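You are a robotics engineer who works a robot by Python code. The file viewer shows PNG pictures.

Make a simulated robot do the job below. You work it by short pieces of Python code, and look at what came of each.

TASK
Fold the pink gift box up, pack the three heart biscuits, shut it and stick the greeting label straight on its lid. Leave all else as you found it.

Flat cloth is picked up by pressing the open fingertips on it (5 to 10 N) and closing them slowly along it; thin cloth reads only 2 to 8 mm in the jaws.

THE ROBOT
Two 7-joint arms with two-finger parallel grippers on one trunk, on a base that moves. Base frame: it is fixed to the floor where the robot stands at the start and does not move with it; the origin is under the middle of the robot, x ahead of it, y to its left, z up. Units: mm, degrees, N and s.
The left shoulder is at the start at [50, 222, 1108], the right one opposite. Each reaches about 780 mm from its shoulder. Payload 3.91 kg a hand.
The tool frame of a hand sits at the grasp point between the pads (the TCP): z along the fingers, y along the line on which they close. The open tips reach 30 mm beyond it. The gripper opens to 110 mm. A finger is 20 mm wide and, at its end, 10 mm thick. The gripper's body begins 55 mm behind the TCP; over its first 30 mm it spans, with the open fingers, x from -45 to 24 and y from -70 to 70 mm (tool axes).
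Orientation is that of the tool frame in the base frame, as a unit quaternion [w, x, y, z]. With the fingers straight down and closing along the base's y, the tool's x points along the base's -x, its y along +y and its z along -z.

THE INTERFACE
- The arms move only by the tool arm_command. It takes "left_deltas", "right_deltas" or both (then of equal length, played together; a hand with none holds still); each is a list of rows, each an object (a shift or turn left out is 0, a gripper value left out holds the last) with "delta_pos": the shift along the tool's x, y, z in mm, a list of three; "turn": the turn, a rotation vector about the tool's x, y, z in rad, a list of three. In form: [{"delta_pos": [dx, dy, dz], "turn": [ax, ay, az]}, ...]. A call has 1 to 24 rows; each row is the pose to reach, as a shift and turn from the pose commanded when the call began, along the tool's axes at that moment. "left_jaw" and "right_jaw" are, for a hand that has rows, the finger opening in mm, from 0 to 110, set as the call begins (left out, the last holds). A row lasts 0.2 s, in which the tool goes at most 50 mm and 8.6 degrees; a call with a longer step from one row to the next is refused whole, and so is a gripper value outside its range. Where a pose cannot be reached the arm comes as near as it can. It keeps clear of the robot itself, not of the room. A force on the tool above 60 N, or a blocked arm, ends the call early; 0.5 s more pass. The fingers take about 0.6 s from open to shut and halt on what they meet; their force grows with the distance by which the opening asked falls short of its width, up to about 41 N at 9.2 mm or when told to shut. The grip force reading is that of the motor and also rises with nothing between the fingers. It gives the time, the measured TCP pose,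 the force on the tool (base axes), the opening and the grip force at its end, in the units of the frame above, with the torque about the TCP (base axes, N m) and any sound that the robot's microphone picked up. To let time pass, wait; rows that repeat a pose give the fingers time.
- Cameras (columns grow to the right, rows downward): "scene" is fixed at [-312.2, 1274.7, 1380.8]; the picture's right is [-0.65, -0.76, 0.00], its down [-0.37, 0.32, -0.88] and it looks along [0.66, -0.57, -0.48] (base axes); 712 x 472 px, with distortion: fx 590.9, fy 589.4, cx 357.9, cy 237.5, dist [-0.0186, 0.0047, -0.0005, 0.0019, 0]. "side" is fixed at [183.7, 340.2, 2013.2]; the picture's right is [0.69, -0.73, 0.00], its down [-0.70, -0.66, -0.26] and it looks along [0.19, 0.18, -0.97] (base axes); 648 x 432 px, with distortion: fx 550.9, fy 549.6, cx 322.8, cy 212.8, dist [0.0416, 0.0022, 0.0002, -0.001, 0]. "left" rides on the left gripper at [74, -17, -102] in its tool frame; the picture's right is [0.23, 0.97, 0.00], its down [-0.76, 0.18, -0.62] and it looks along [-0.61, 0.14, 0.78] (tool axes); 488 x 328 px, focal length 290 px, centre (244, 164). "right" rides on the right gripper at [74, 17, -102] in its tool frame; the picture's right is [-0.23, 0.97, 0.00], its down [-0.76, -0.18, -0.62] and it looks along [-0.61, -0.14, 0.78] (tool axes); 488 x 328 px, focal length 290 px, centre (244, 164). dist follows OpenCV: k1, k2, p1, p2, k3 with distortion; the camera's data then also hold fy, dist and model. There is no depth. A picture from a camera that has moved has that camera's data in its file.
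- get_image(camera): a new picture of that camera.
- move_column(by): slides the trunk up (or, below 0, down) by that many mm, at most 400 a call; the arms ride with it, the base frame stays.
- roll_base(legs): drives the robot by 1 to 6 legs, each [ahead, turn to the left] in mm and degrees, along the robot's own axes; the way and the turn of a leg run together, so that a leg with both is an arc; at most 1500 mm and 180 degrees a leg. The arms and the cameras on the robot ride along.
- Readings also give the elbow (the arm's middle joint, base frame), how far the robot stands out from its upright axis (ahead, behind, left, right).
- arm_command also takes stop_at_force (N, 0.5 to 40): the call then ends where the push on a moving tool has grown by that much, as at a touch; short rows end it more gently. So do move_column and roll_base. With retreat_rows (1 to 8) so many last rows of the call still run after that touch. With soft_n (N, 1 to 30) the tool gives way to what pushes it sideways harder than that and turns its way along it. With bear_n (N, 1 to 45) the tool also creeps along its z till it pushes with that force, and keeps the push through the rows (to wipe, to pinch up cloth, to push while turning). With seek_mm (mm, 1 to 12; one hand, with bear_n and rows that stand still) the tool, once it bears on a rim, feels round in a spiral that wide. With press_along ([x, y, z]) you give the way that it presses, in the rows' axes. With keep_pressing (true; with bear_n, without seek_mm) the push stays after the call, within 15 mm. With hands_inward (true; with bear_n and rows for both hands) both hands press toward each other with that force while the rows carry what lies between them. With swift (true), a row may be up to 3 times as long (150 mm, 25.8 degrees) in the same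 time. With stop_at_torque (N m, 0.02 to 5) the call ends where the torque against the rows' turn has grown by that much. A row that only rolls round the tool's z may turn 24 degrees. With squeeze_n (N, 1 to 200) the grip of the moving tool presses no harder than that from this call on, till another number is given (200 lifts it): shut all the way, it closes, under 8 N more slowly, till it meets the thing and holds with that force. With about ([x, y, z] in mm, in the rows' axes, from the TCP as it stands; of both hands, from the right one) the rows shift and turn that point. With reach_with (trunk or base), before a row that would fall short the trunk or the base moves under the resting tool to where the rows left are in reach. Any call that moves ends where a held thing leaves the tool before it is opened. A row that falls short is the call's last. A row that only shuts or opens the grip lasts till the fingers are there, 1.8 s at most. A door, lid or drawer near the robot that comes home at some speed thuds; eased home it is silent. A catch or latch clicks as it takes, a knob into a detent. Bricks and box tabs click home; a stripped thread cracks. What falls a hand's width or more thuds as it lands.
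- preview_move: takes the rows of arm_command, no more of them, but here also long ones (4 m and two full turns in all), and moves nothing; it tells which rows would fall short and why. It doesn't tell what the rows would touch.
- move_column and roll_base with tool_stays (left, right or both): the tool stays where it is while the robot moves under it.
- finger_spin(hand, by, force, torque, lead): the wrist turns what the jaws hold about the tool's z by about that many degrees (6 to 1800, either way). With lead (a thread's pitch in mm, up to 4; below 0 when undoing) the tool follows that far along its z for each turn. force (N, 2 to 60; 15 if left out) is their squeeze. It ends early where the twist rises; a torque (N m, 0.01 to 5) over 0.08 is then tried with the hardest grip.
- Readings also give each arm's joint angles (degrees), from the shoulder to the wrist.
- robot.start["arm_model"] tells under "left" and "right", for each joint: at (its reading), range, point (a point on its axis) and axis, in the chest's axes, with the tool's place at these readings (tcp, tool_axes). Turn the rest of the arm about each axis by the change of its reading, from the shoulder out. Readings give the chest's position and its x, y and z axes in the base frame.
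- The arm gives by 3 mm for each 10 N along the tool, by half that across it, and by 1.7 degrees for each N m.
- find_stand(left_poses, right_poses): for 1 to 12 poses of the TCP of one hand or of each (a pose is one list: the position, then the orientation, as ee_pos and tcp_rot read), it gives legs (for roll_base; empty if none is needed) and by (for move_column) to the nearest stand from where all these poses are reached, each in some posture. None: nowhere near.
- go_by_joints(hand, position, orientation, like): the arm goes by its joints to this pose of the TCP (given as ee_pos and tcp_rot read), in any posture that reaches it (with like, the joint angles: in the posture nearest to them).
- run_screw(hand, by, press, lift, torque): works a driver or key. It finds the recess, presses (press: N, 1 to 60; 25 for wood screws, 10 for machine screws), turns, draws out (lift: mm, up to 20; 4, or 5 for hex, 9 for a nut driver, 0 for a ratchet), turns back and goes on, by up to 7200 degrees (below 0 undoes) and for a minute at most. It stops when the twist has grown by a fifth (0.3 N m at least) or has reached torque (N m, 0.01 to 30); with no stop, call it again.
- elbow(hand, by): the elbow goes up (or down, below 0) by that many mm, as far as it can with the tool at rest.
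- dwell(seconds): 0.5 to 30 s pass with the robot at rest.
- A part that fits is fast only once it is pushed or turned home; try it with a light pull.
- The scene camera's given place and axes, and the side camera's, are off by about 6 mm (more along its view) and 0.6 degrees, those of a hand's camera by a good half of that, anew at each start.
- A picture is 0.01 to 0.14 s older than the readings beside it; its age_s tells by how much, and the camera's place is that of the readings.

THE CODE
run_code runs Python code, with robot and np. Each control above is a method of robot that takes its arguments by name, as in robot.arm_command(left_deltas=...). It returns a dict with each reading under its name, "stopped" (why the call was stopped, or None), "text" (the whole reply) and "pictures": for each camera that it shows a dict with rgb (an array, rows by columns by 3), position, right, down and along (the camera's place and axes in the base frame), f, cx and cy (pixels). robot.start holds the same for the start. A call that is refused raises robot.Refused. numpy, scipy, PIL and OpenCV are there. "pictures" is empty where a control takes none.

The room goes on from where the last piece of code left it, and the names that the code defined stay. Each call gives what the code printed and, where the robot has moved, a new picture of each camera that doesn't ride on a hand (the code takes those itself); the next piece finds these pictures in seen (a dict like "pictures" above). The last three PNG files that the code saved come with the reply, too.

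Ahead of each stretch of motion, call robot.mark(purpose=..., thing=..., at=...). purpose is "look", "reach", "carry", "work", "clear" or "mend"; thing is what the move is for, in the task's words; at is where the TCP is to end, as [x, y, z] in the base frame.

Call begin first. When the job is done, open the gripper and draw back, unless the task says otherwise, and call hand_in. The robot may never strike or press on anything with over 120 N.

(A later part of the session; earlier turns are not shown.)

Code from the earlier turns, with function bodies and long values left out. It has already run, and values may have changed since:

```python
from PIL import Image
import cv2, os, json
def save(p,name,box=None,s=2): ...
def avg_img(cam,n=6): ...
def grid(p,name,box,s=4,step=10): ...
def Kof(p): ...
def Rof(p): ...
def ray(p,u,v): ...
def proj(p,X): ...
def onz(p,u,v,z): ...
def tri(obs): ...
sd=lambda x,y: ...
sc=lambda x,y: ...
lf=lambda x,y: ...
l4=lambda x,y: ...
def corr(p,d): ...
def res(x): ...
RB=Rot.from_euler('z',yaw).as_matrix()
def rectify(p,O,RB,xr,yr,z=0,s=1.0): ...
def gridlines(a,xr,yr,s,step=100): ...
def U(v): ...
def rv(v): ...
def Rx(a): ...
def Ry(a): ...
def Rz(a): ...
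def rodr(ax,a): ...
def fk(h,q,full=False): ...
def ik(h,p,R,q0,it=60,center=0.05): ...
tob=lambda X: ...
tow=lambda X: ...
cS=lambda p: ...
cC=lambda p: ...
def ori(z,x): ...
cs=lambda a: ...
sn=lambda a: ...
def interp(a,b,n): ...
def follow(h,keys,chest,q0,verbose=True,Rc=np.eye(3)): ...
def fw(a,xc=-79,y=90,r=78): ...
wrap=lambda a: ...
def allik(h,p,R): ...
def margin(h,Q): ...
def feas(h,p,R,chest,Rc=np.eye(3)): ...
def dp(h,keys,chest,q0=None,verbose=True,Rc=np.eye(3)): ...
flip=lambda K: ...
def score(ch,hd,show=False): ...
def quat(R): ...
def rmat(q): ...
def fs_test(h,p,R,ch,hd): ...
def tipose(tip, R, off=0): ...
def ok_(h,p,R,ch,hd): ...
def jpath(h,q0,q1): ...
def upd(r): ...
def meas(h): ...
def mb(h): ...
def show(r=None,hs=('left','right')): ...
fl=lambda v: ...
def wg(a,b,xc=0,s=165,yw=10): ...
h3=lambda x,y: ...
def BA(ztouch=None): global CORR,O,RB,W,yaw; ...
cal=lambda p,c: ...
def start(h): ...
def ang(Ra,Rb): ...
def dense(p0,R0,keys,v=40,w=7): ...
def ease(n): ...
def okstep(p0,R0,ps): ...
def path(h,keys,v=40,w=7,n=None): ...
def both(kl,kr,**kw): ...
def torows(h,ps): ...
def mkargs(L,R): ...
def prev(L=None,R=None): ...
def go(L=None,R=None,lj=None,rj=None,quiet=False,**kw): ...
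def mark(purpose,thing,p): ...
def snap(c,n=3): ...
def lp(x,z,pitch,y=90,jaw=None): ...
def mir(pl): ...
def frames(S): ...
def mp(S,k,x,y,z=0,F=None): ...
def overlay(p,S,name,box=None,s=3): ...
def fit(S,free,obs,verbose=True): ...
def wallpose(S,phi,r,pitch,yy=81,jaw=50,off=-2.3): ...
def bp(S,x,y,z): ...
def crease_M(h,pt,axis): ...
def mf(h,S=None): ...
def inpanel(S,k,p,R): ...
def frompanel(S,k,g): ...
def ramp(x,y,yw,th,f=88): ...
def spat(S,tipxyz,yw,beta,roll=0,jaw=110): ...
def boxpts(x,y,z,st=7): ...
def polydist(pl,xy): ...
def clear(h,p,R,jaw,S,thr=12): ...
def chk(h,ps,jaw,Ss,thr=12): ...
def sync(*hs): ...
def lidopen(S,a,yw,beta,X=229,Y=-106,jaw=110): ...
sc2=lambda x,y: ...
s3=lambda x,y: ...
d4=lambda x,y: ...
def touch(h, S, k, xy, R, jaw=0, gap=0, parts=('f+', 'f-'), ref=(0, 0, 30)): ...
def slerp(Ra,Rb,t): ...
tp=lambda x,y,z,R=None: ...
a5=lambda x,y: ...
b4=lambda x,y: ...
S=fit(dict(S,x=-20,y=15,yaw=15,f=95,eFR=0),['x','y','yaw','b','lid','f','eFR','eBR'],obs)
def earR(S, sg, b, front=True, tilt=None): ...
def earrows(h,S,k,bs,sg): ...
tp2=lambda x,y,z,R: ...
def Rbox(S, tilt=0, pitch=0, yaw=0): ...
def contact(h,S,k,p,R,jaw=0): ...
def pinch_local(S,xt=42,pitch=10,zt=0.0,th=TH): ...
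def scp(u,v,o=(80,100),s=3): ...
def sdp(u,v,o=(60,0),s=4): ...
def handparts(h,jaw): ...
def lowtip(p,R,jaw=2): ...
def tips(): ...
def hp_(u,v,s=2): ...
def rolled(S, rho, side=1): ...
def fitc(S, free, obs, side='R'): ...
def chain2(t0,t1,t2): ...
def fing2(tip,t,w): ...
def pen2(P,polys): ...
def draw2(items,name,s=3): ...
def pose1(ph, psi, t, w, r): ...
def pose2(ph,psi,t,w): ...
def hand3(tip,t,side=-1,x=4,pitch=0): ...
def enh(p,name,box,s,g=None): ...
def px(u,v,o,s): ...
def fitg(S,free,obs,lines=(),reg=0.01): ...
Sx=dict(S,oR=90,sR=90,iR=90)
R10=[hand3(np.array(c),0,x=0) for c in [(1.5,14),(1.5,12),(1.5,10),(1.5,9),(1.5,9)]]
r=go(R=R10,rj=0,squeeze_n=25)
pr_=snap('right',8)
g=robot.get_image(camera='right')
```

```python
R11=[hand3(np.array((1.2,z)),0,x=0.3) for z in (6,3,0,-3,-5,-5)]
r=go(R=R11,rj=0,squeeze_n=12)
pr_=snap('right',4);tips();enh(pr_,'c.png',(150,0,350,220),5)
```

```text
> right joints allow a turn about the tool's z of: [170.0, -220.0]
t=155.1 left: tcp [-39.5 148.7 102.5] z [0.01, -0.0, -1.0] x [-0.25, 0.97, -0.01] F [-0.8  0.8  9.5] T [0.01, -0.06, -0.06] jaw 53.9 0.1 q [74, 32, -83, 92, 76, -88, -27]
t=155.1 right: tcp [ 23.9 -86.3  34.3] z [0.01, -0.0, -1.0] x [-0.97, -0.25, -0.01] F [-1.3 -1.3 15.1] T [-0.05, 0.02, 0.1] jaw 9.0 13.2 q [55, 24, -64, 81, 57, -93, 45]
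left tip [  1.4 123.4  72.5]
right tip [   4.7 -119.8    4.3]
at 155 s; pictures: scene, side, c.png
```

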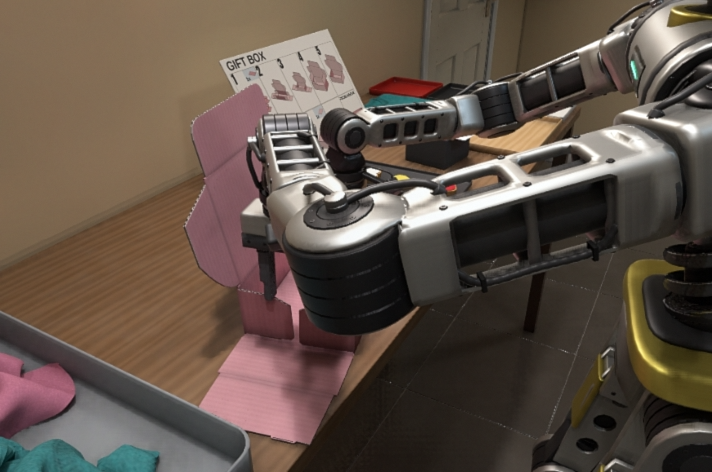

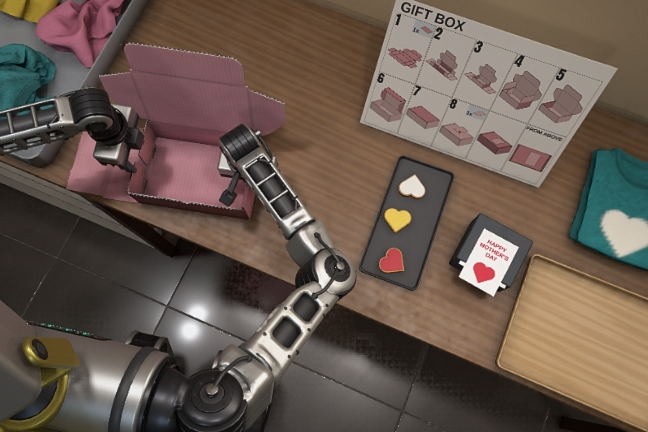

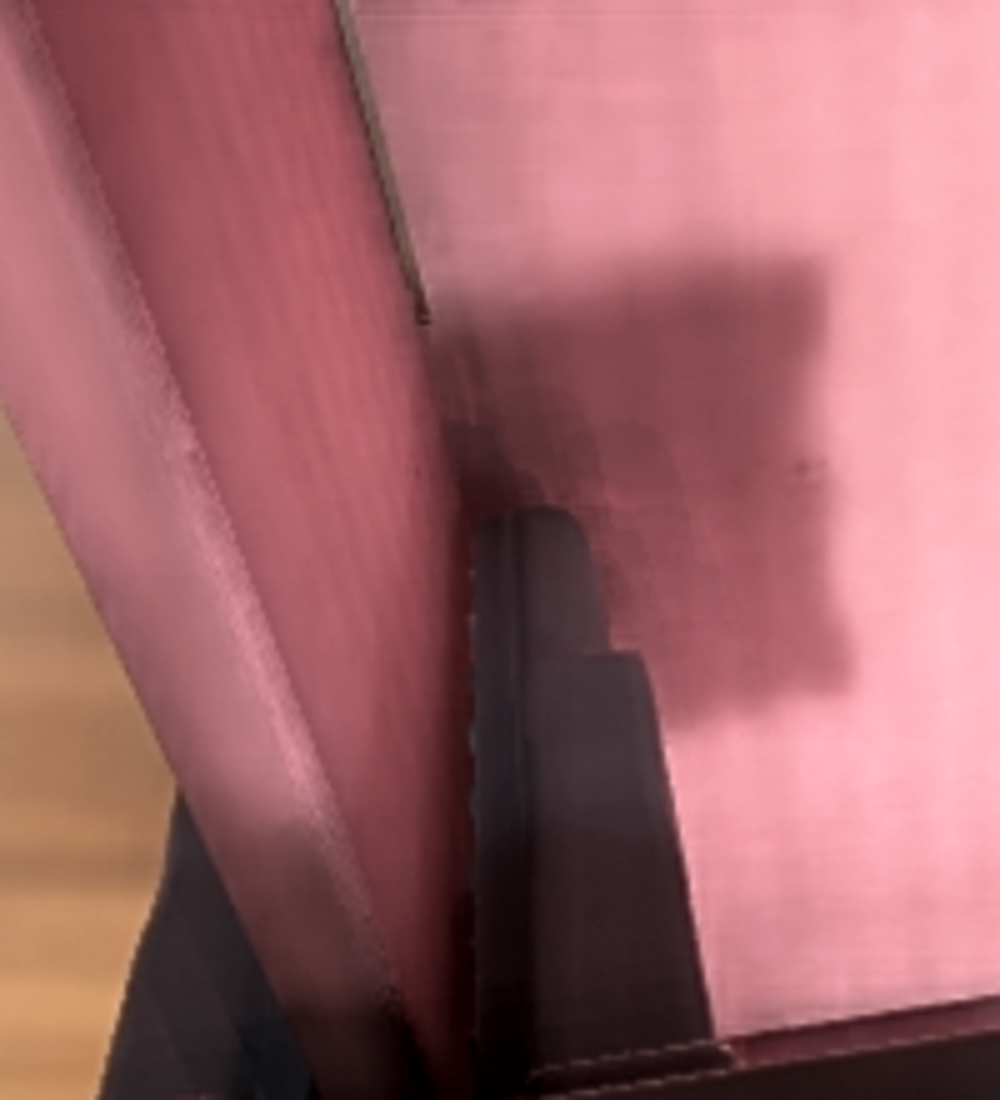

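```python
R12=[hand3(np.array((1.5,z)),0,x=1.5) for z in (0,4,4)]
r=go(R=R12,rj=22,squeeze_n=200)
pr_=snap('right',4);tips();enh(pr_,'c.png',(150,0,350,220),5)
```

```text
> right joints allow a turn about the tool's z of: [170.0, -220.0]
t=156.7 left: tcp [-39.3 148.6 102.3] z [0.01, -0.0, -1.0] x [-0.25, 0.97, -0.01] F [-2.3  0.1 10.8] T [0.04, -0.09, 0.0] jaw 53.5 0.0 q [74, 32, -83, 92, 76, -88, -27]
t=156.7 right: tcp [ 21.8 -86.6  33.5] z [-0.0, -0.0, -1.0] x [-0.97, -0.25, 0.0] F [-1.1  0.1  0.1] T [0.04, 0.01, -0.01] jaw 22.2 0.2 q [55, 24, -64, 81, 57, -93, 45]
left tip [  1.5 123.3  72.3]
right tip [   2.3 -119.7    3.5]
at 157 s; pictures: scene, side, c.png
```

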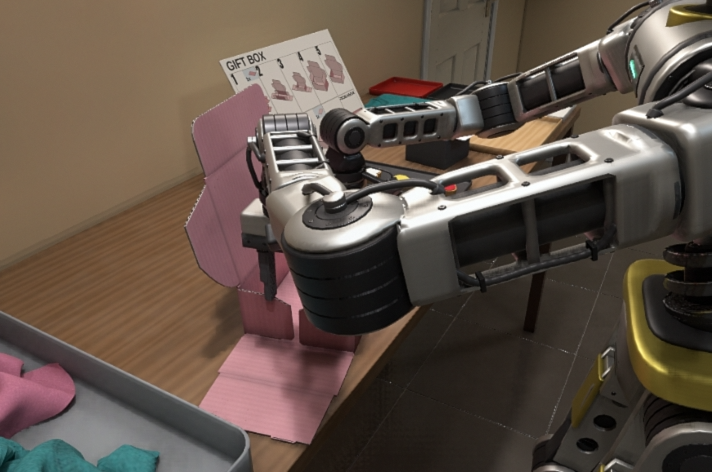

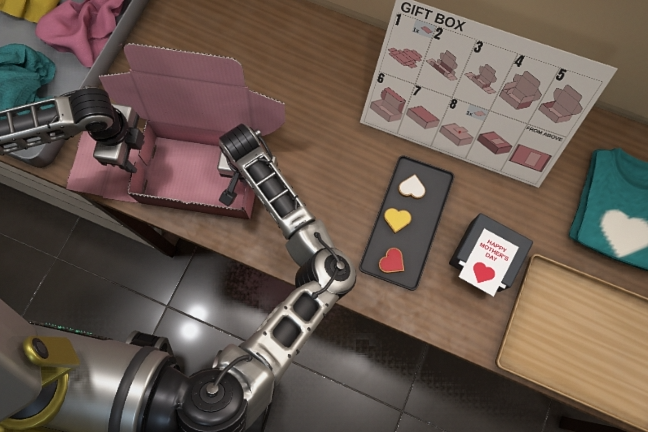

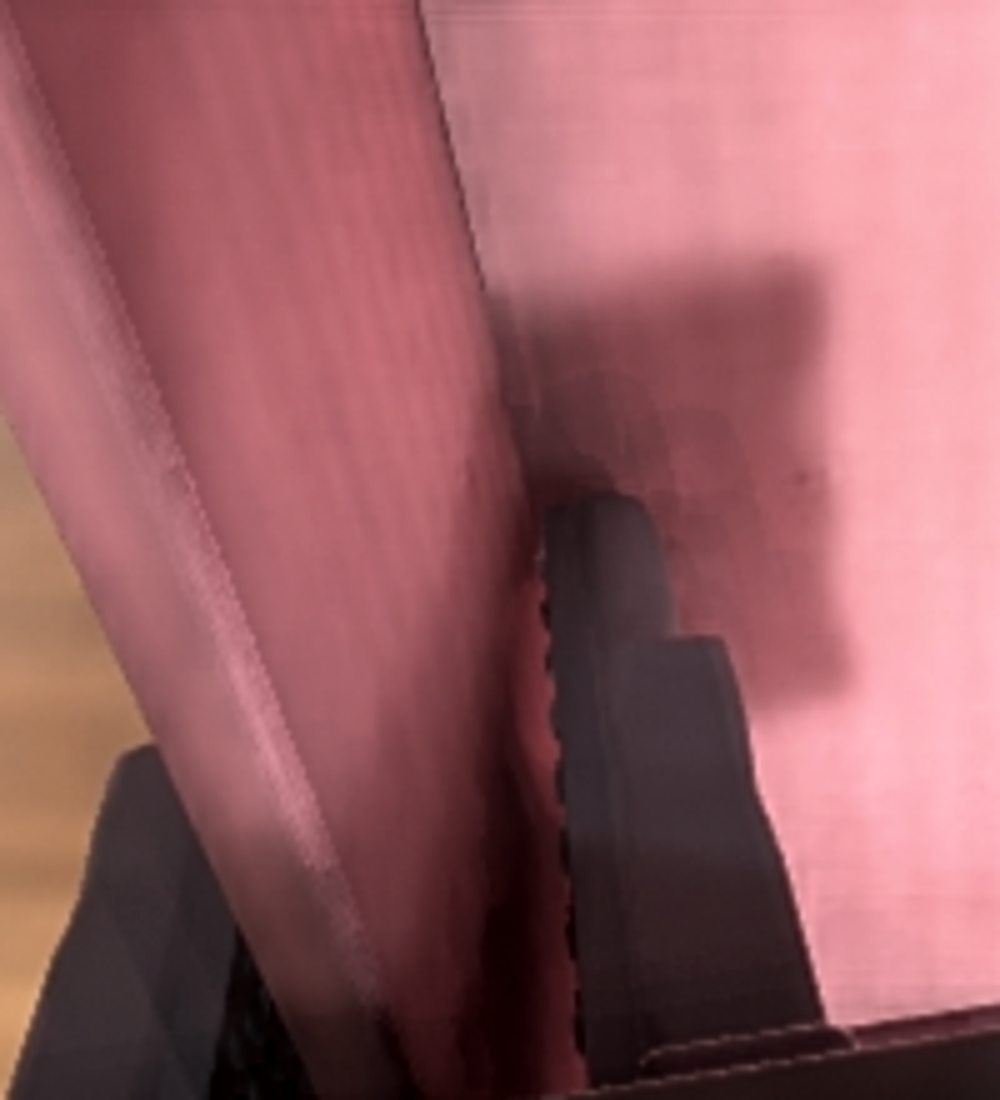

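```python
p,R=mb('right');pw=tow(p);Rw=RB@R
for uv in [(20,520),(350,463),(925,378)]:
    o,d=ray(pr_,*hp_(*uv));ot=Rw.T@(o-pw);dt=Rw.T@d
    print('at x=24',ot+dt*(24-ot[0])/dt[0],' at z=-55',ot+dt*(-55-ot[2])/dt[2])
pc=snap('scene',4);ps=snap('side',4)
def drawpts(p,segs,name,box,s):
    a=np.array(Image.fromarray(p['rgb']).crop(box).resize(((box[2]-box[0])*s,(box[3]-box[1])*s),Image.LANCZOS))
    for A,B in segs:
        uv=(proj(p,[tow(A),tow(B)])-box[:2]+0.5)*s;cv2.polylines(a,[np.round(uv*16).astype(np.int32)],False,(0,255,255),1,cv2.LINE_AA,4)
    Image.fromarray(a).save(name)
def boxsegs(p,R,xr,yr,zr):
    import itertools
    C=[np.array(c,float) for c in itertools.product(xr,yr,zr)]
    return [(p+R@a,p+R@b) for i,a in enumerate(C) for b in C[:i] if (a!=b).sum()==1]
pL,RL=mb('left')
drawpts(pc,boxsegs(pL,RL,(-45,24),(-70,70),(-55,-85)),'a.png',(225,190,305,305),9)
drawpts(ps,boxsegs(pL,RL,(-45,24),(-70,70),(-55,-85)),'b.png',(85,95,155,180),11)
```

```text
at x=24 [ 24.  -51.1 -60.9]  at z=-55 [ 17.1 -61.2 -55. ]
at x=24 [ 24.   -7.4 -60.1]  at z=-55 [ 18.2 -10.7 -55. ]
at x=24 [ 24.   53.6 -60.8]  at z=-55 [ 17.3  58.1 -55. ]
at 157 s; pictures: a.png, b.png
```

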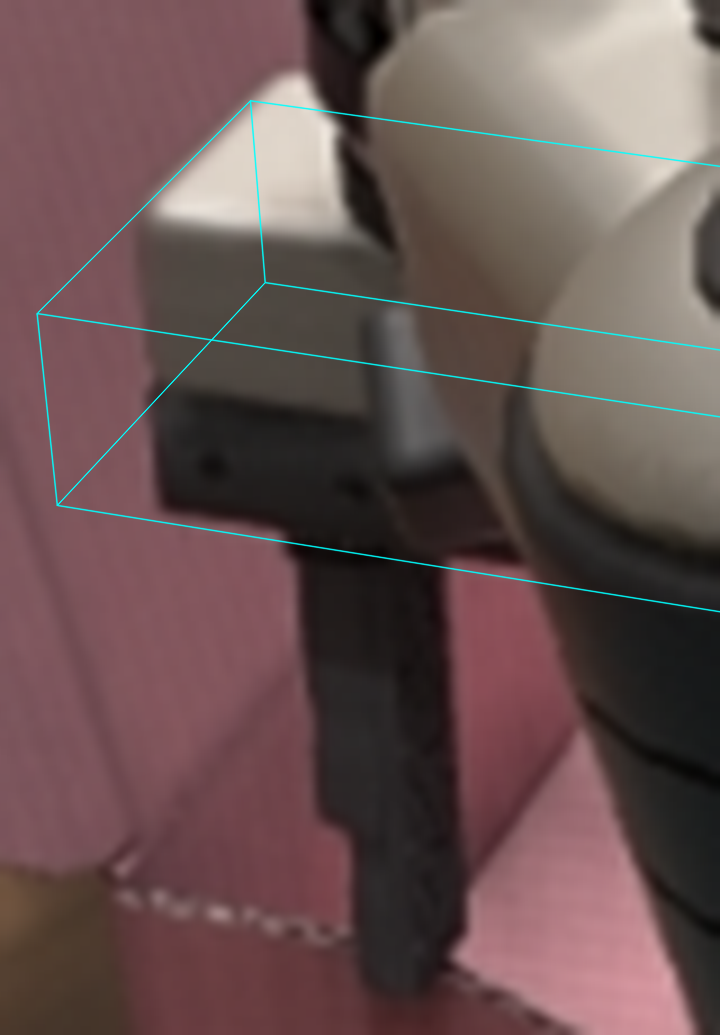

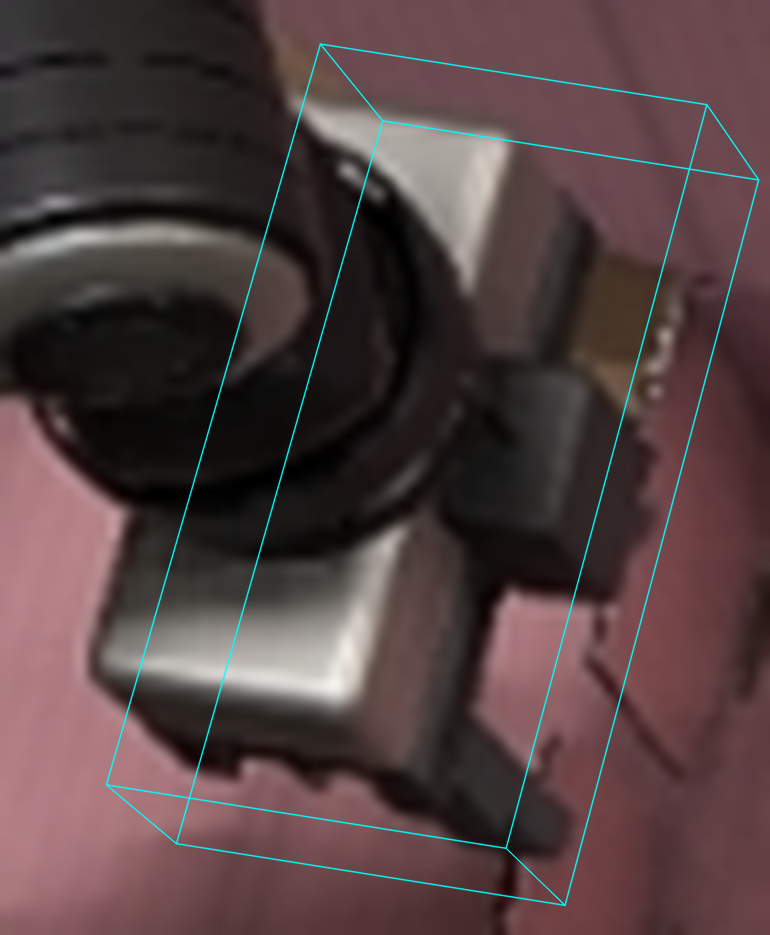

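```python
r=go(R=[hand3(np.array((1.8,z)),0,x=0.5) for z in (10,15)],quiet=True)
R13=[hand3(np.array((1.8,z)),0,x=x) for z,x in ((15,0.5),(15,0.5),(14,0.5),(9,0),(4,-0.7),(-1,-1.4),(-5,-2),(-9,-2.5),(-12,-3),(-12,-3))]
r=go(R=R13,rj=0)
pr_=snap('right',3);tips();enh(pr_,'c.png',(150,0,350,220),5)
```

```text
> right joints allow a turn about the tool's z of: [170.0, -220.0]
  > right joints allow a turn about the tool's z of: [170.0, -220.0]
t=159.9 left: tcp [-39.4 149.  102.3] z [0.02, -0.0, -1.0] x [-0.25, 0.97, -0.01] F [3.8 1.2 8.7] T [-0.01, -0.02, 0.02] jaw 53.8 0.1 q [74, 32, -83, 91, 76, -88, -27]
t=159.9 right: tcp [ 21.3 -86.1  43.5] z [0.02, 0.01, -1.0] x [-0.97, -0.25, -0.02] F [-0.7 -6.1 45.5] T [-0.21, 0.19, 0.02] jaw 8.5 40.9 q [55, 24, -64, 82, 56, -94, 45]
left tip [  1.7 123.6  72.3]
right tip [   2.7 -119.    13.5]
at 160 s; pictures: scene, side, c.png
```

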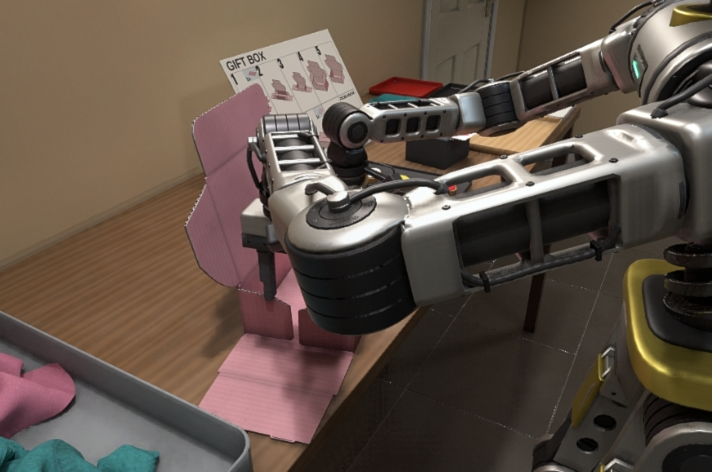

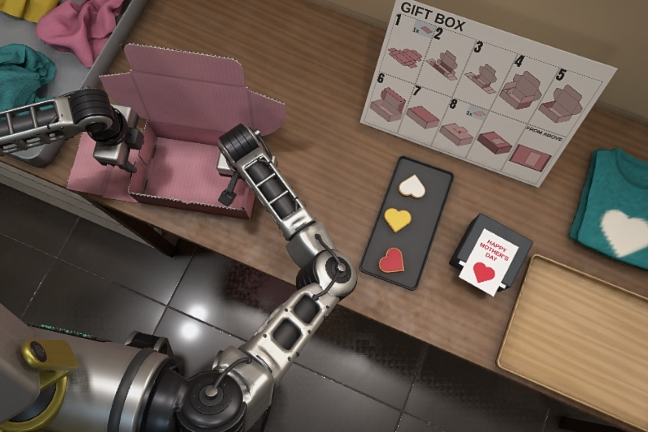

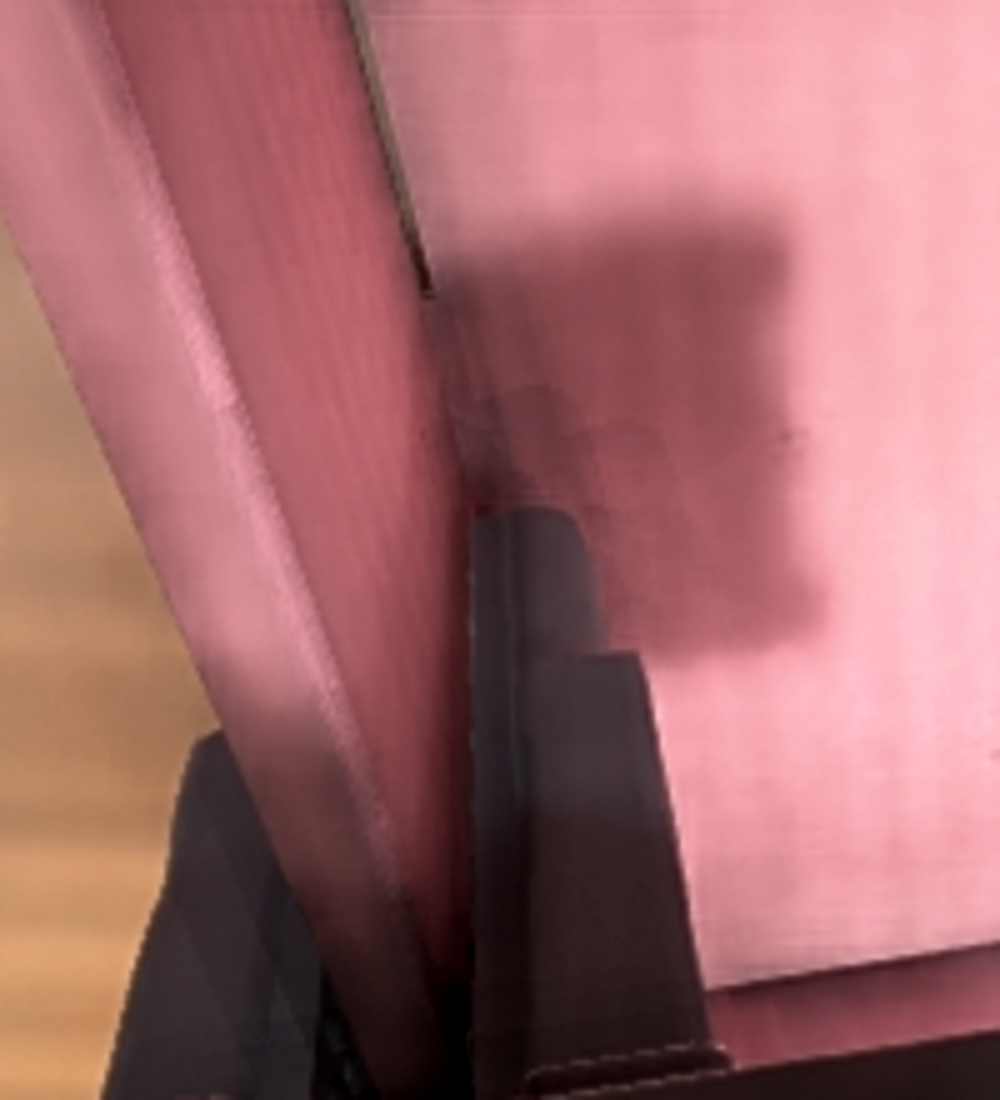

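```python
pr45=snap('right',8);p45,R45=mb('right')
r=go(R=[hand3(np.array((1.2,z)),0,x=x) for z,x in ((-4,-1.5),(4,0),(8,0.5))])
def prof(p,row,c0,c1): 
    print(row,[(c,)+tuple(int(v) for v in p['rgb'][row,c]) for c in range(c0,c1)])
for row in (10,30): prof(pr45,row,218,234)
def totool(p,u,v,z,pose):
    X=tob(onz(p,u,v,tow([0,0,z])[2]));return pose[1].T@(X-pose[0]),Rz(-S['yaw'])@(X-bp(S,0,0,0))
for uv in [(224.5,10),(221,10),(230.0,30),(226.5,30),(236.5,59)]: print(uv,totool(pr45,*uv,0,(p45,R45)))
enh(pr45,'c.png',(205,0,255,70),15)
```

```text
> right joints allow a turn about the tool's z of: [170.0, -220.0]
t=160.7 left: tcp [-39.3 149.  102.3] z [0.01, -0.0, -1.0] x [-0.25, 0.97, -0.0] F [-0.1  0.5  9.2] T [0.05, -0.08, 0.05] jaw 53.8 0.1 q [74, 32, -83, 92, 76, -88, -27]
t=160.7 right: tcp [ 21.4 -86.1  43.5] z [0.02, 0.01, -1.0] x [-0.97, -0.25, -0.02] F [-3.1 -1.5  8.5] T [0.09, -0.45, 0.0] jaw 8.0 41.3 q [55, 24, -64, 83, 56, -94, 46]
10 [(218, 153, 87, 93), (219, 146, 86, 91), (220, 133, 81, 85), (221, 111, 70, 69), (222, 139, 107, 101), (223, 141, 110, 101), (224, 151, 112, 108), (225, 175, 126, 127), (226, 176, 120, 125), (227, 182, 123, 129), (228, 186, 127, 132), (229, 185, 125, 131), (230, 188, 127, 133), (231, 191, 128, 135), (232, 193, 130, 136), (233, 197, 132, 139)]
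30 [(218, 186, 104, 112), (219, 182, 102, 110), (220, 178, 100, 107), (221, 172, 97, 104), (222, 167, 96, 103), (223, 159, 92, 99), (224, 152, 90, 96), (225, 141, 86, 91), (226, 113, 72, 73), (227, 116, 85, 81), (228, 129, 99, 94), (229, 143, 106, 104), (230, 173, 125, 128), (231, 175, 121, 126), (232, 178, 121, 126), (233, 181, 123, 129)]
(224.5, 10) (array([49.9,  3.9, 42.4]), array([ -47. , -115.2,    0. ]))
(221, 10) (array([50.3,  2.4, 42.4]), array([ -47.3, -116.7,    0. ]))
(230.0, 30) (array([41.3,  4.2, 42.6]), array([ -38.3, -114.9,    0. ]))
(226.5, 30) (array([41.6,  2.6, 42.6]), array([ -38.7, -116.5,    0. ]))
(236.5, 59) (array([27.5,  3.9, 42.9]), array([ -24.6, -115.2,    0. ]))
at 161 s; pictures: scene, side, c.png
```

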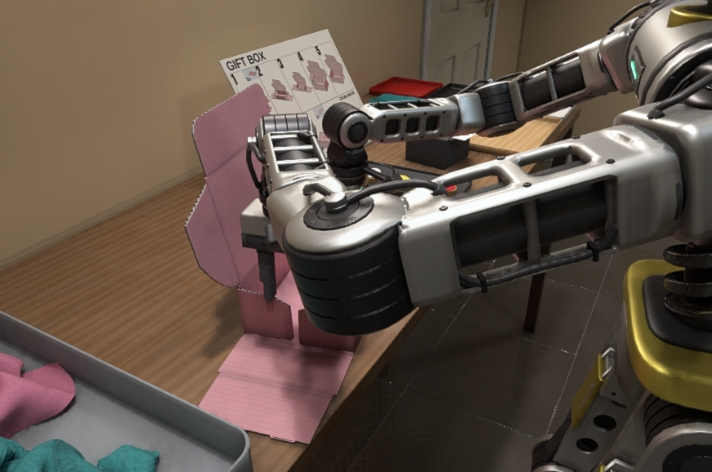

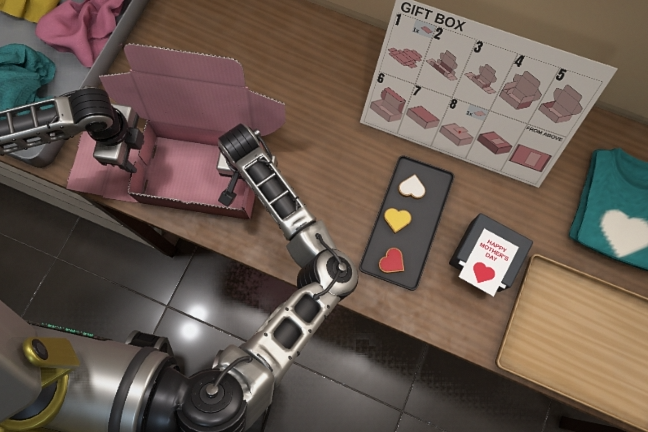

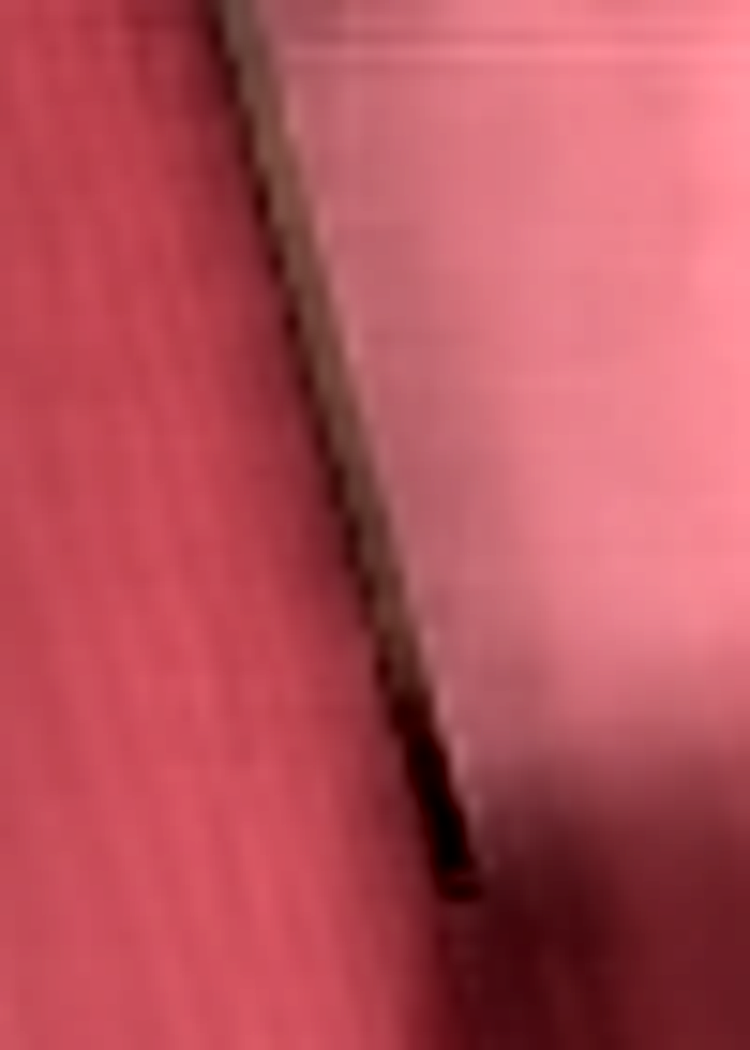

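```python
r=go(R=[hand3(np.array((1.5,13.5)),0,x=1.5)]*4,rj=0,squeeze_n=19);tips()
R13=[hand3(np.array((1.0,z)),0,x=x) for z,x in ((9,1),(4,0.3),(-1,-0.4),(-5,-1),(-9,-1.5),(-12,-2),(-14,-2),(-14,-2))]
r=go(R=R13)
pr_=snap('right',3);tips();enh(pr_,'c.png',(150,0,350,220),5)
```

```text
> right joints allow a turn about the tool's z of: [170.0, -220.0]
t=161.6 left: tcp [-39.2 148.8 102.3] z [0.01, -0.0, -1.0] x [-0.25, 0.97, -0.0] F [-1.6  1.2  9.7] T [0.01, -0.1, 0.09] jaw 53.8 0.1 q [74, 32, -83, 92, 76, -88, -27]
t=161.6 right: tcp [ 22.7 -86.7  44.7] z [0.02, -0.0, -1.0] x [-0.97, -0.25, -0.02] F [-0.9 -2.   0.6] T [0.16, -0.45, 0.08] jaw 8.9 21.6 q [55, 24, -64, 83, 56, -94, 46]
left tip [  1.7 123.5  72.3]
right tip [   3.7 -120.1   14.7]
  > right joints allow a turn about the tool's z of: [170.0, -220.0]
t=163.4 left: tcp [-39.6 148.6 102.2] z [0.01, -0.0, -1.0] x [-0.24, 0.97, -0.0] F [ 1.1 -0.7  9.8] T [0.04, -0.04, 0.03] jaw 53.9 0.0 q [74, 32, -83, 92, 76, -88, -27]
t=163.4 right: tcp [ 21.5 -87.9  31.5] z [0.01, -0.0, -1.0] x [-0.97, -0.25, -0.01] F [ 1.1 -1.3 23.8] T [-0.06, -0.03, 0.16] jaw 9.2 20.7 q [54, 24, -64, 81, 55, -93, 45]
left tip [  1.4 123.4  72.2]
right tip [   2.2 -120.8    1.5]
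at 163 s; pictures: scene, side, c.png
```

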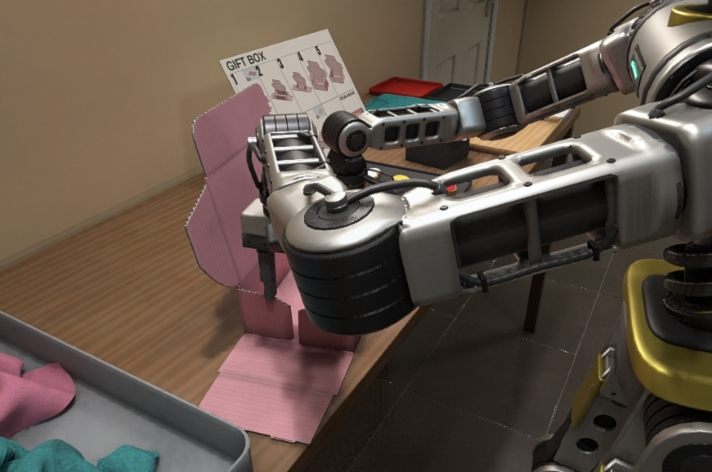

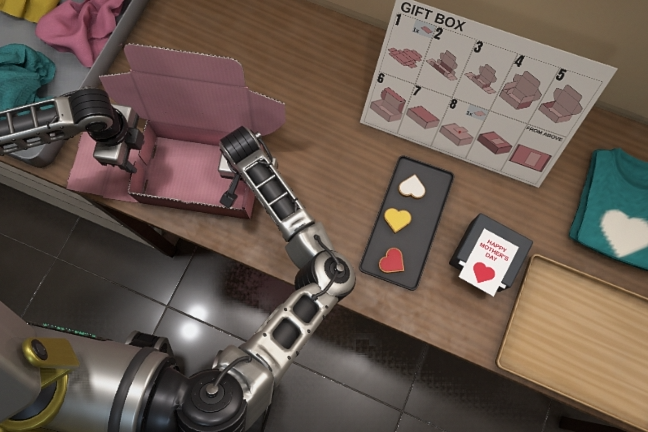

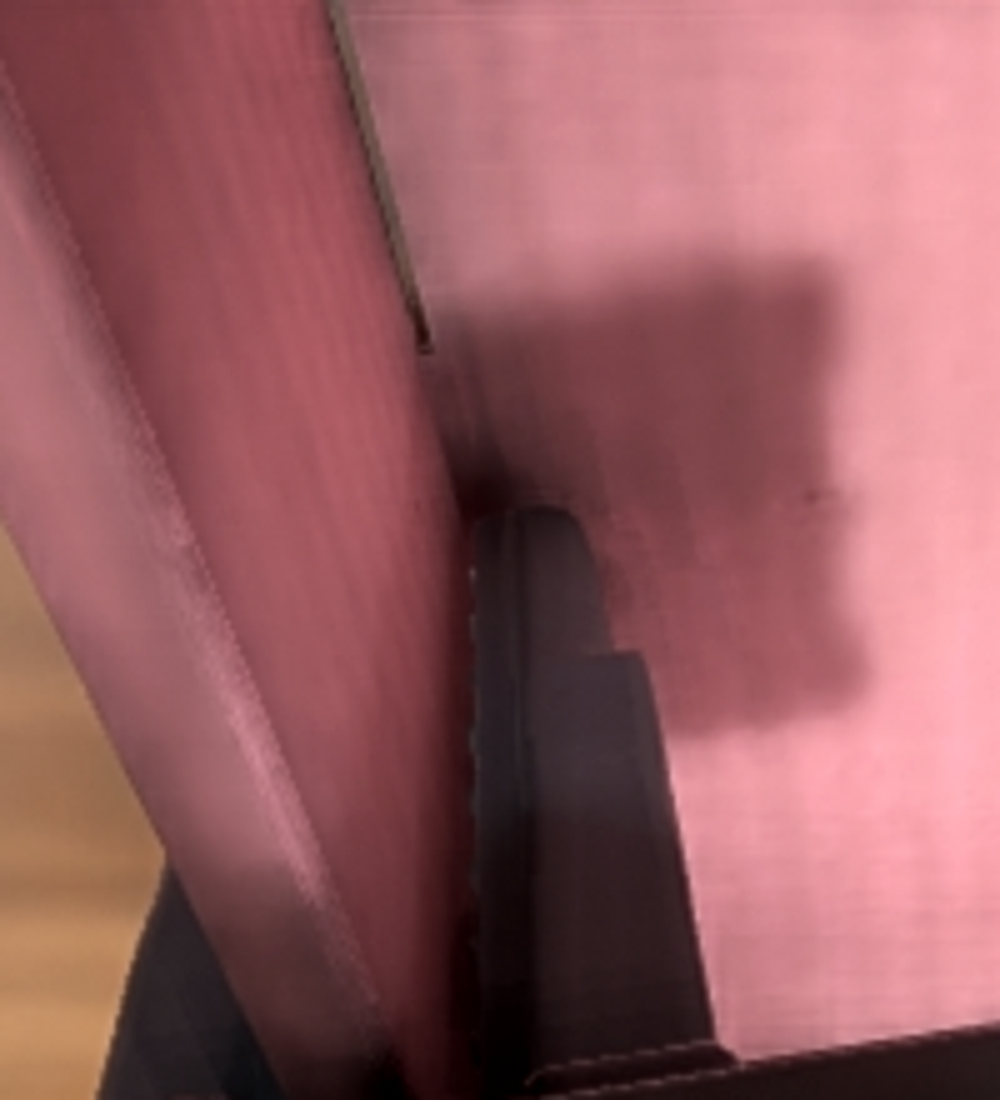

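```python
def leanpose(pit,xt,zl,y=-120.5):
    R=Rbox(S,0,-pit);return tp2(xt,y,zl+10*sn(pit),R)
def edge(p,R,zb=-66): return Rz(-S['yaw'])@(p+R@np.array([-45,0,zb])-bp(S,0,0,0))
for pit in (24,28,32):
    q=leanpose(pit,-52,14);print(pit,edge(*q));prev(R=[q])
    print([x for x in clear('right',*q,12,dict(S,oR=90,sR=90,iR=90),20) if x[0] not in('f+','f-')])
ps=snap('side',5);pL,RL=mb('left')
drawpts(ps,boxsegs(pL,RL,(-45,-24),(-18,18),(-66,-98))+boxsegs(pL,RL,(-24,24),(-53,53),(-60,-108)),'b.png',(85,95,155,180),11)
```

```text
24 [  28.2 -120.5   87.5]
PREVIEW 0 1 every row is in reach
[('body', 'eBR', 6), ('body', 'oR', 1), ('body', 'sR', 0), ('body', 'iR', 2)]
28 [  32.8 -120.5   82.3]
PREVIEW 0 1 every row is in reach
[('body', 'eBR', 2), ('body', 'oR', 0), ('body', 'sR', -1), ('body', 'iR', 1), ('wrist', 'lid', 5), ('wrist', 'flap', 5), ('wrist', 'wR', 5)]
32 [  37.  -120.5   76.9]
PREVIEW 0 1 every row is in reach
[('body', 'eBR', 2), ('body', 'oR', 0), ('body', 'sR', -1), ('body', 'iR', 1), ('wrist', 'lid', 0), ('wrist', 'flap', 3), ('wrist', 'wR', 0)]
at 163 s; pictures: scene, side, b.png
```

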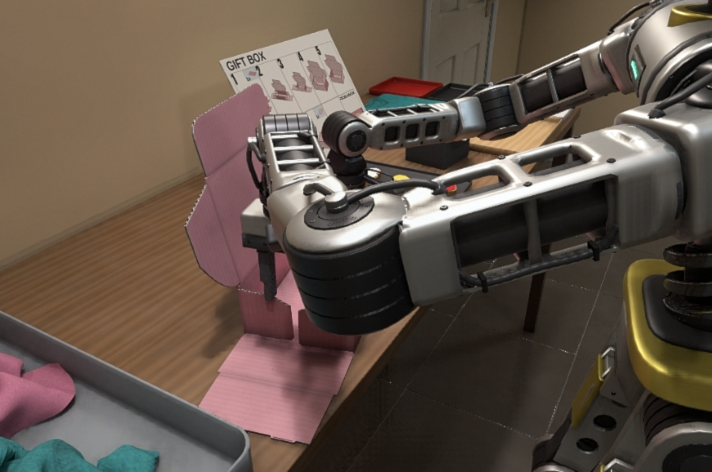

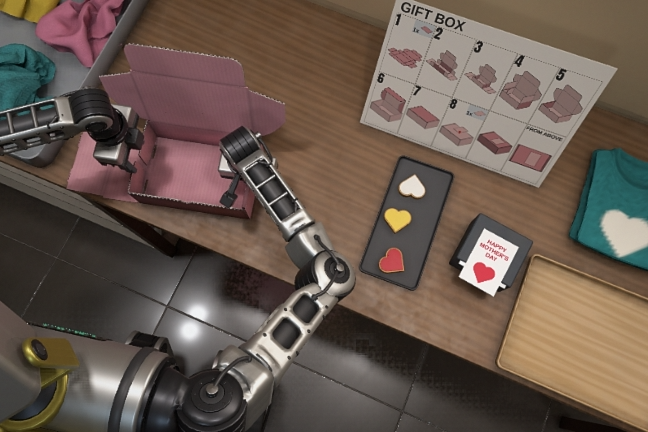

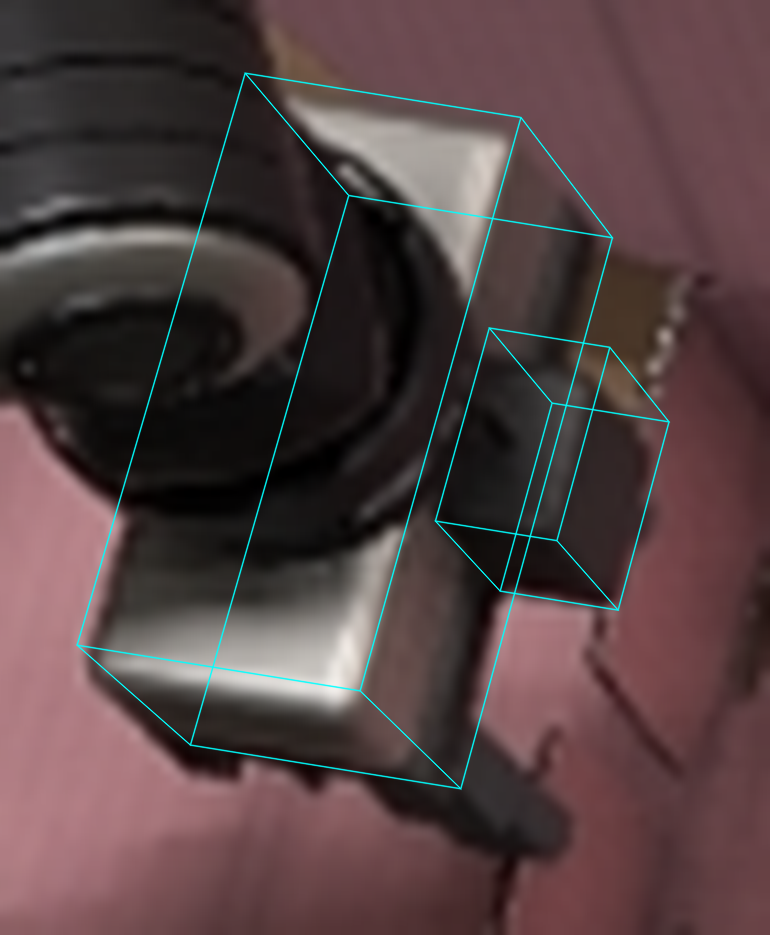

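```python
R14=[hand3(np.array((1.5,-4)),0,x=0),hand3(np.array((1.5,6)),0,x=0)]+[leanpose(pit,xt,zl) for pit,xt,zl in ((5,-10,11),(11,-23,14),(17,-36,16),(23,-49,18),(27,-57,18))]
print(okstep(*start('right'),R14));t=prev(R=R14)
if 'every row' in t:
    mark('work','top of the right side wall',leanpose(27,-57,9)[0])
    r=go(R=R14,rj=15,squeeze_n=200);tips()
    pr_=snap('right',3);pc=snap('scene');ps=snap('side');save(pr_,'a.png');save(ps,'b.png',(170,90,320,250),6)
```

```text
True
PREVIEW 0 7 every row is in reach
  > right joints allow a turn about the tool's z of: [130.0, -210.0]
t=165.2 left: tcp [-39.6 148.5 100.7] z [0.01, -0.0, -1.0] x [-0.24, 0.97, -0.0] F [-1.4 -0.3  8.6] T [-0.0, -0.13, 0.02] jaw 53.8 0.1 q [74, 32, -83, 92, 76, -88, -27]
t=165.2 right: tcp [-21.4 -98.2  51. ] z [-0.44, -0.12, -0.89] x [-0.86, -0.22, 0.46] F [-0.1  2.3 -0.4] T [0.07, -0.04, -0.04] jaw 15.3 1.5 q [62, 19, -71, 66, 80, -108, 42]
left tip [  1.3 123.3  70.7]
right tip [ -56.  -120.3   24.2]
at 165 s; pictures: scene, side, a.png, b.png
```

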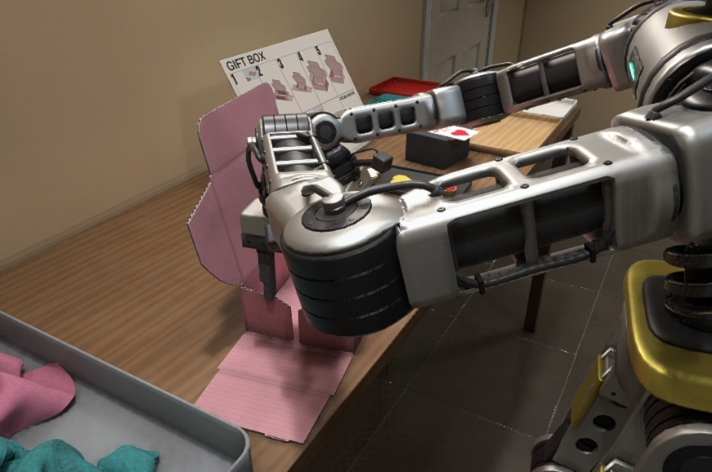

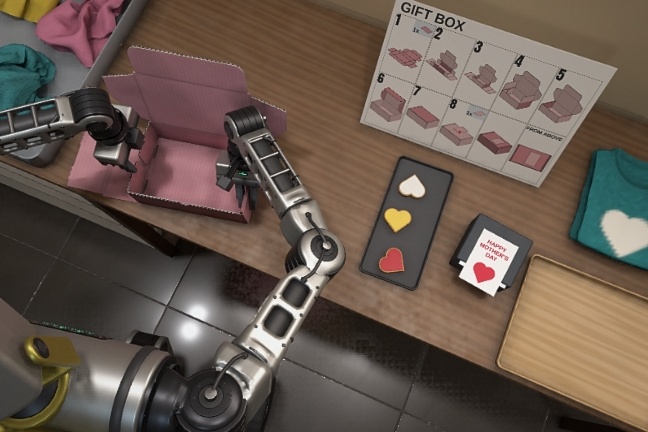

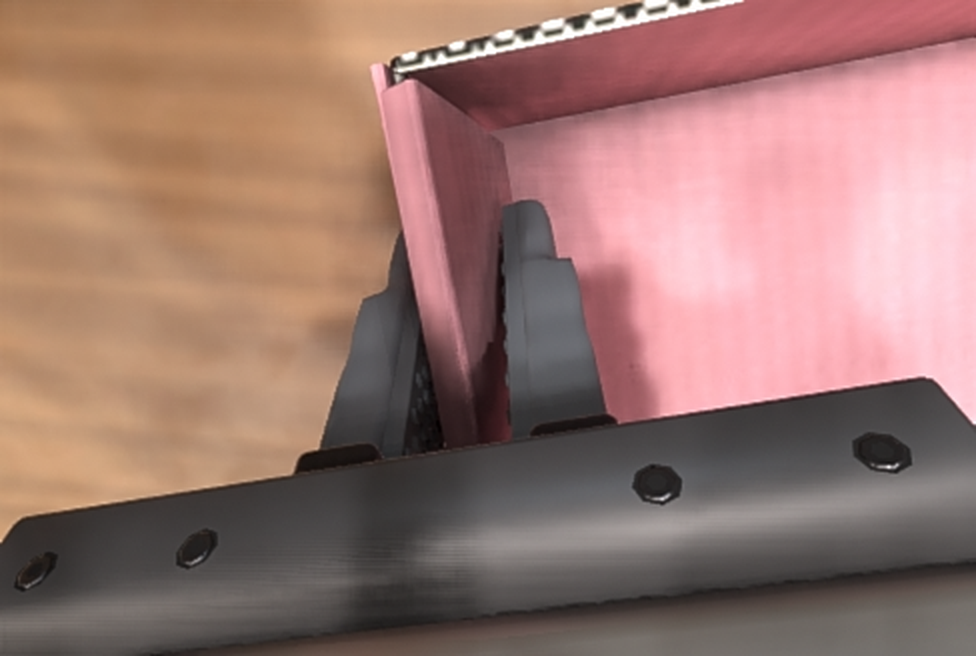

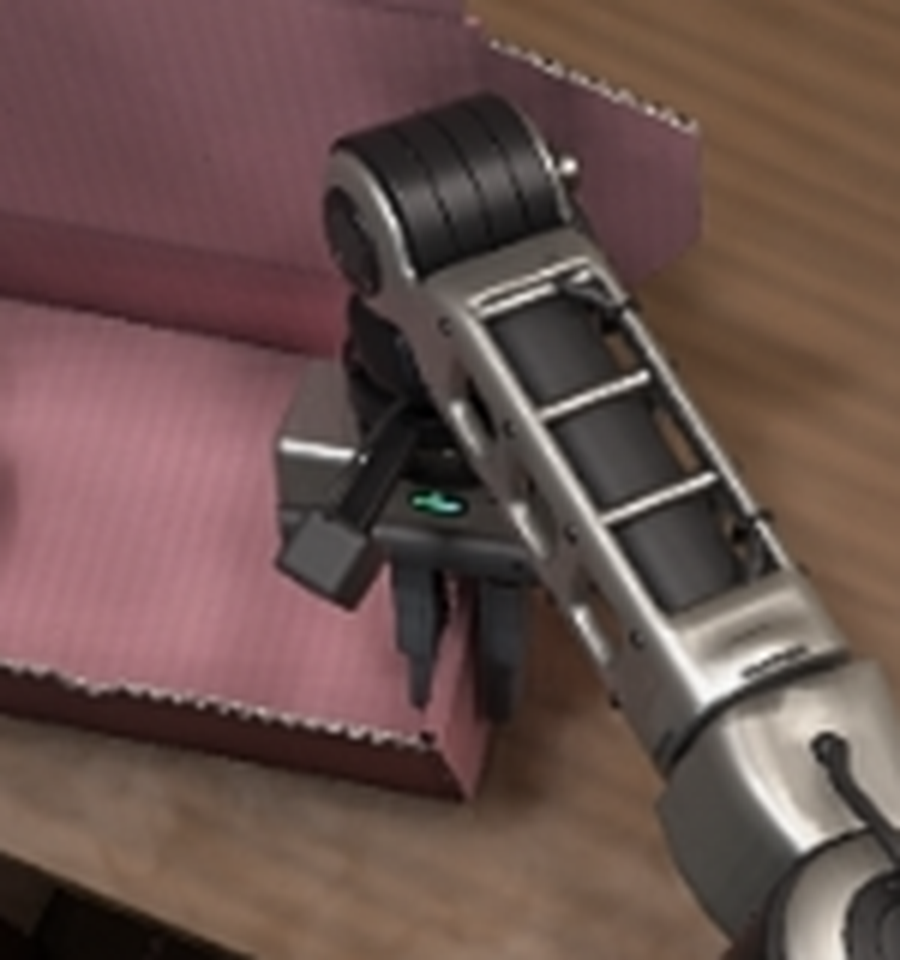

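```python
pr_=snap('right',6);enh(pr_,'c.png',(170,10,290,110),9)
obs=[(pr_,'f',(-157,-121,-2),hp_(392,60)),(pr_,'oR',(-80.3,-202,-2),hp_(371,66)),(pc,'iL',(-73,284.5,0),(305.3,442.3))]
lines=[(pr_,'base',(-78,-60,0),(-78,0,0),hp_(500,130)),(pr_,'base',(-78,-60,0),(-78,0,0),hp_(976,37)),(pr_,'f',(-157,-100,0),(-157,-50,0),hp_(745,0))]
S2=fitg(dict(S,f=89,b=89,oR=89,sR=80,iR=95),['x','y','yaw','f','oR'],obs,lines)
overlay(pr_,S2,'a.png',s=2);overlay(ps,S2,'b.png',box=(50,20,350,250),s=4)
```

```text
{'x': -13.9, 'y': 26.9, 'yaw': 12.3, 'f': 89.3, 'oR': 89.3} res [0.7 0.3 3. ] [0.3 0.6 0.6]
at 165 s; pictures: c.png, a.png, b.png
```

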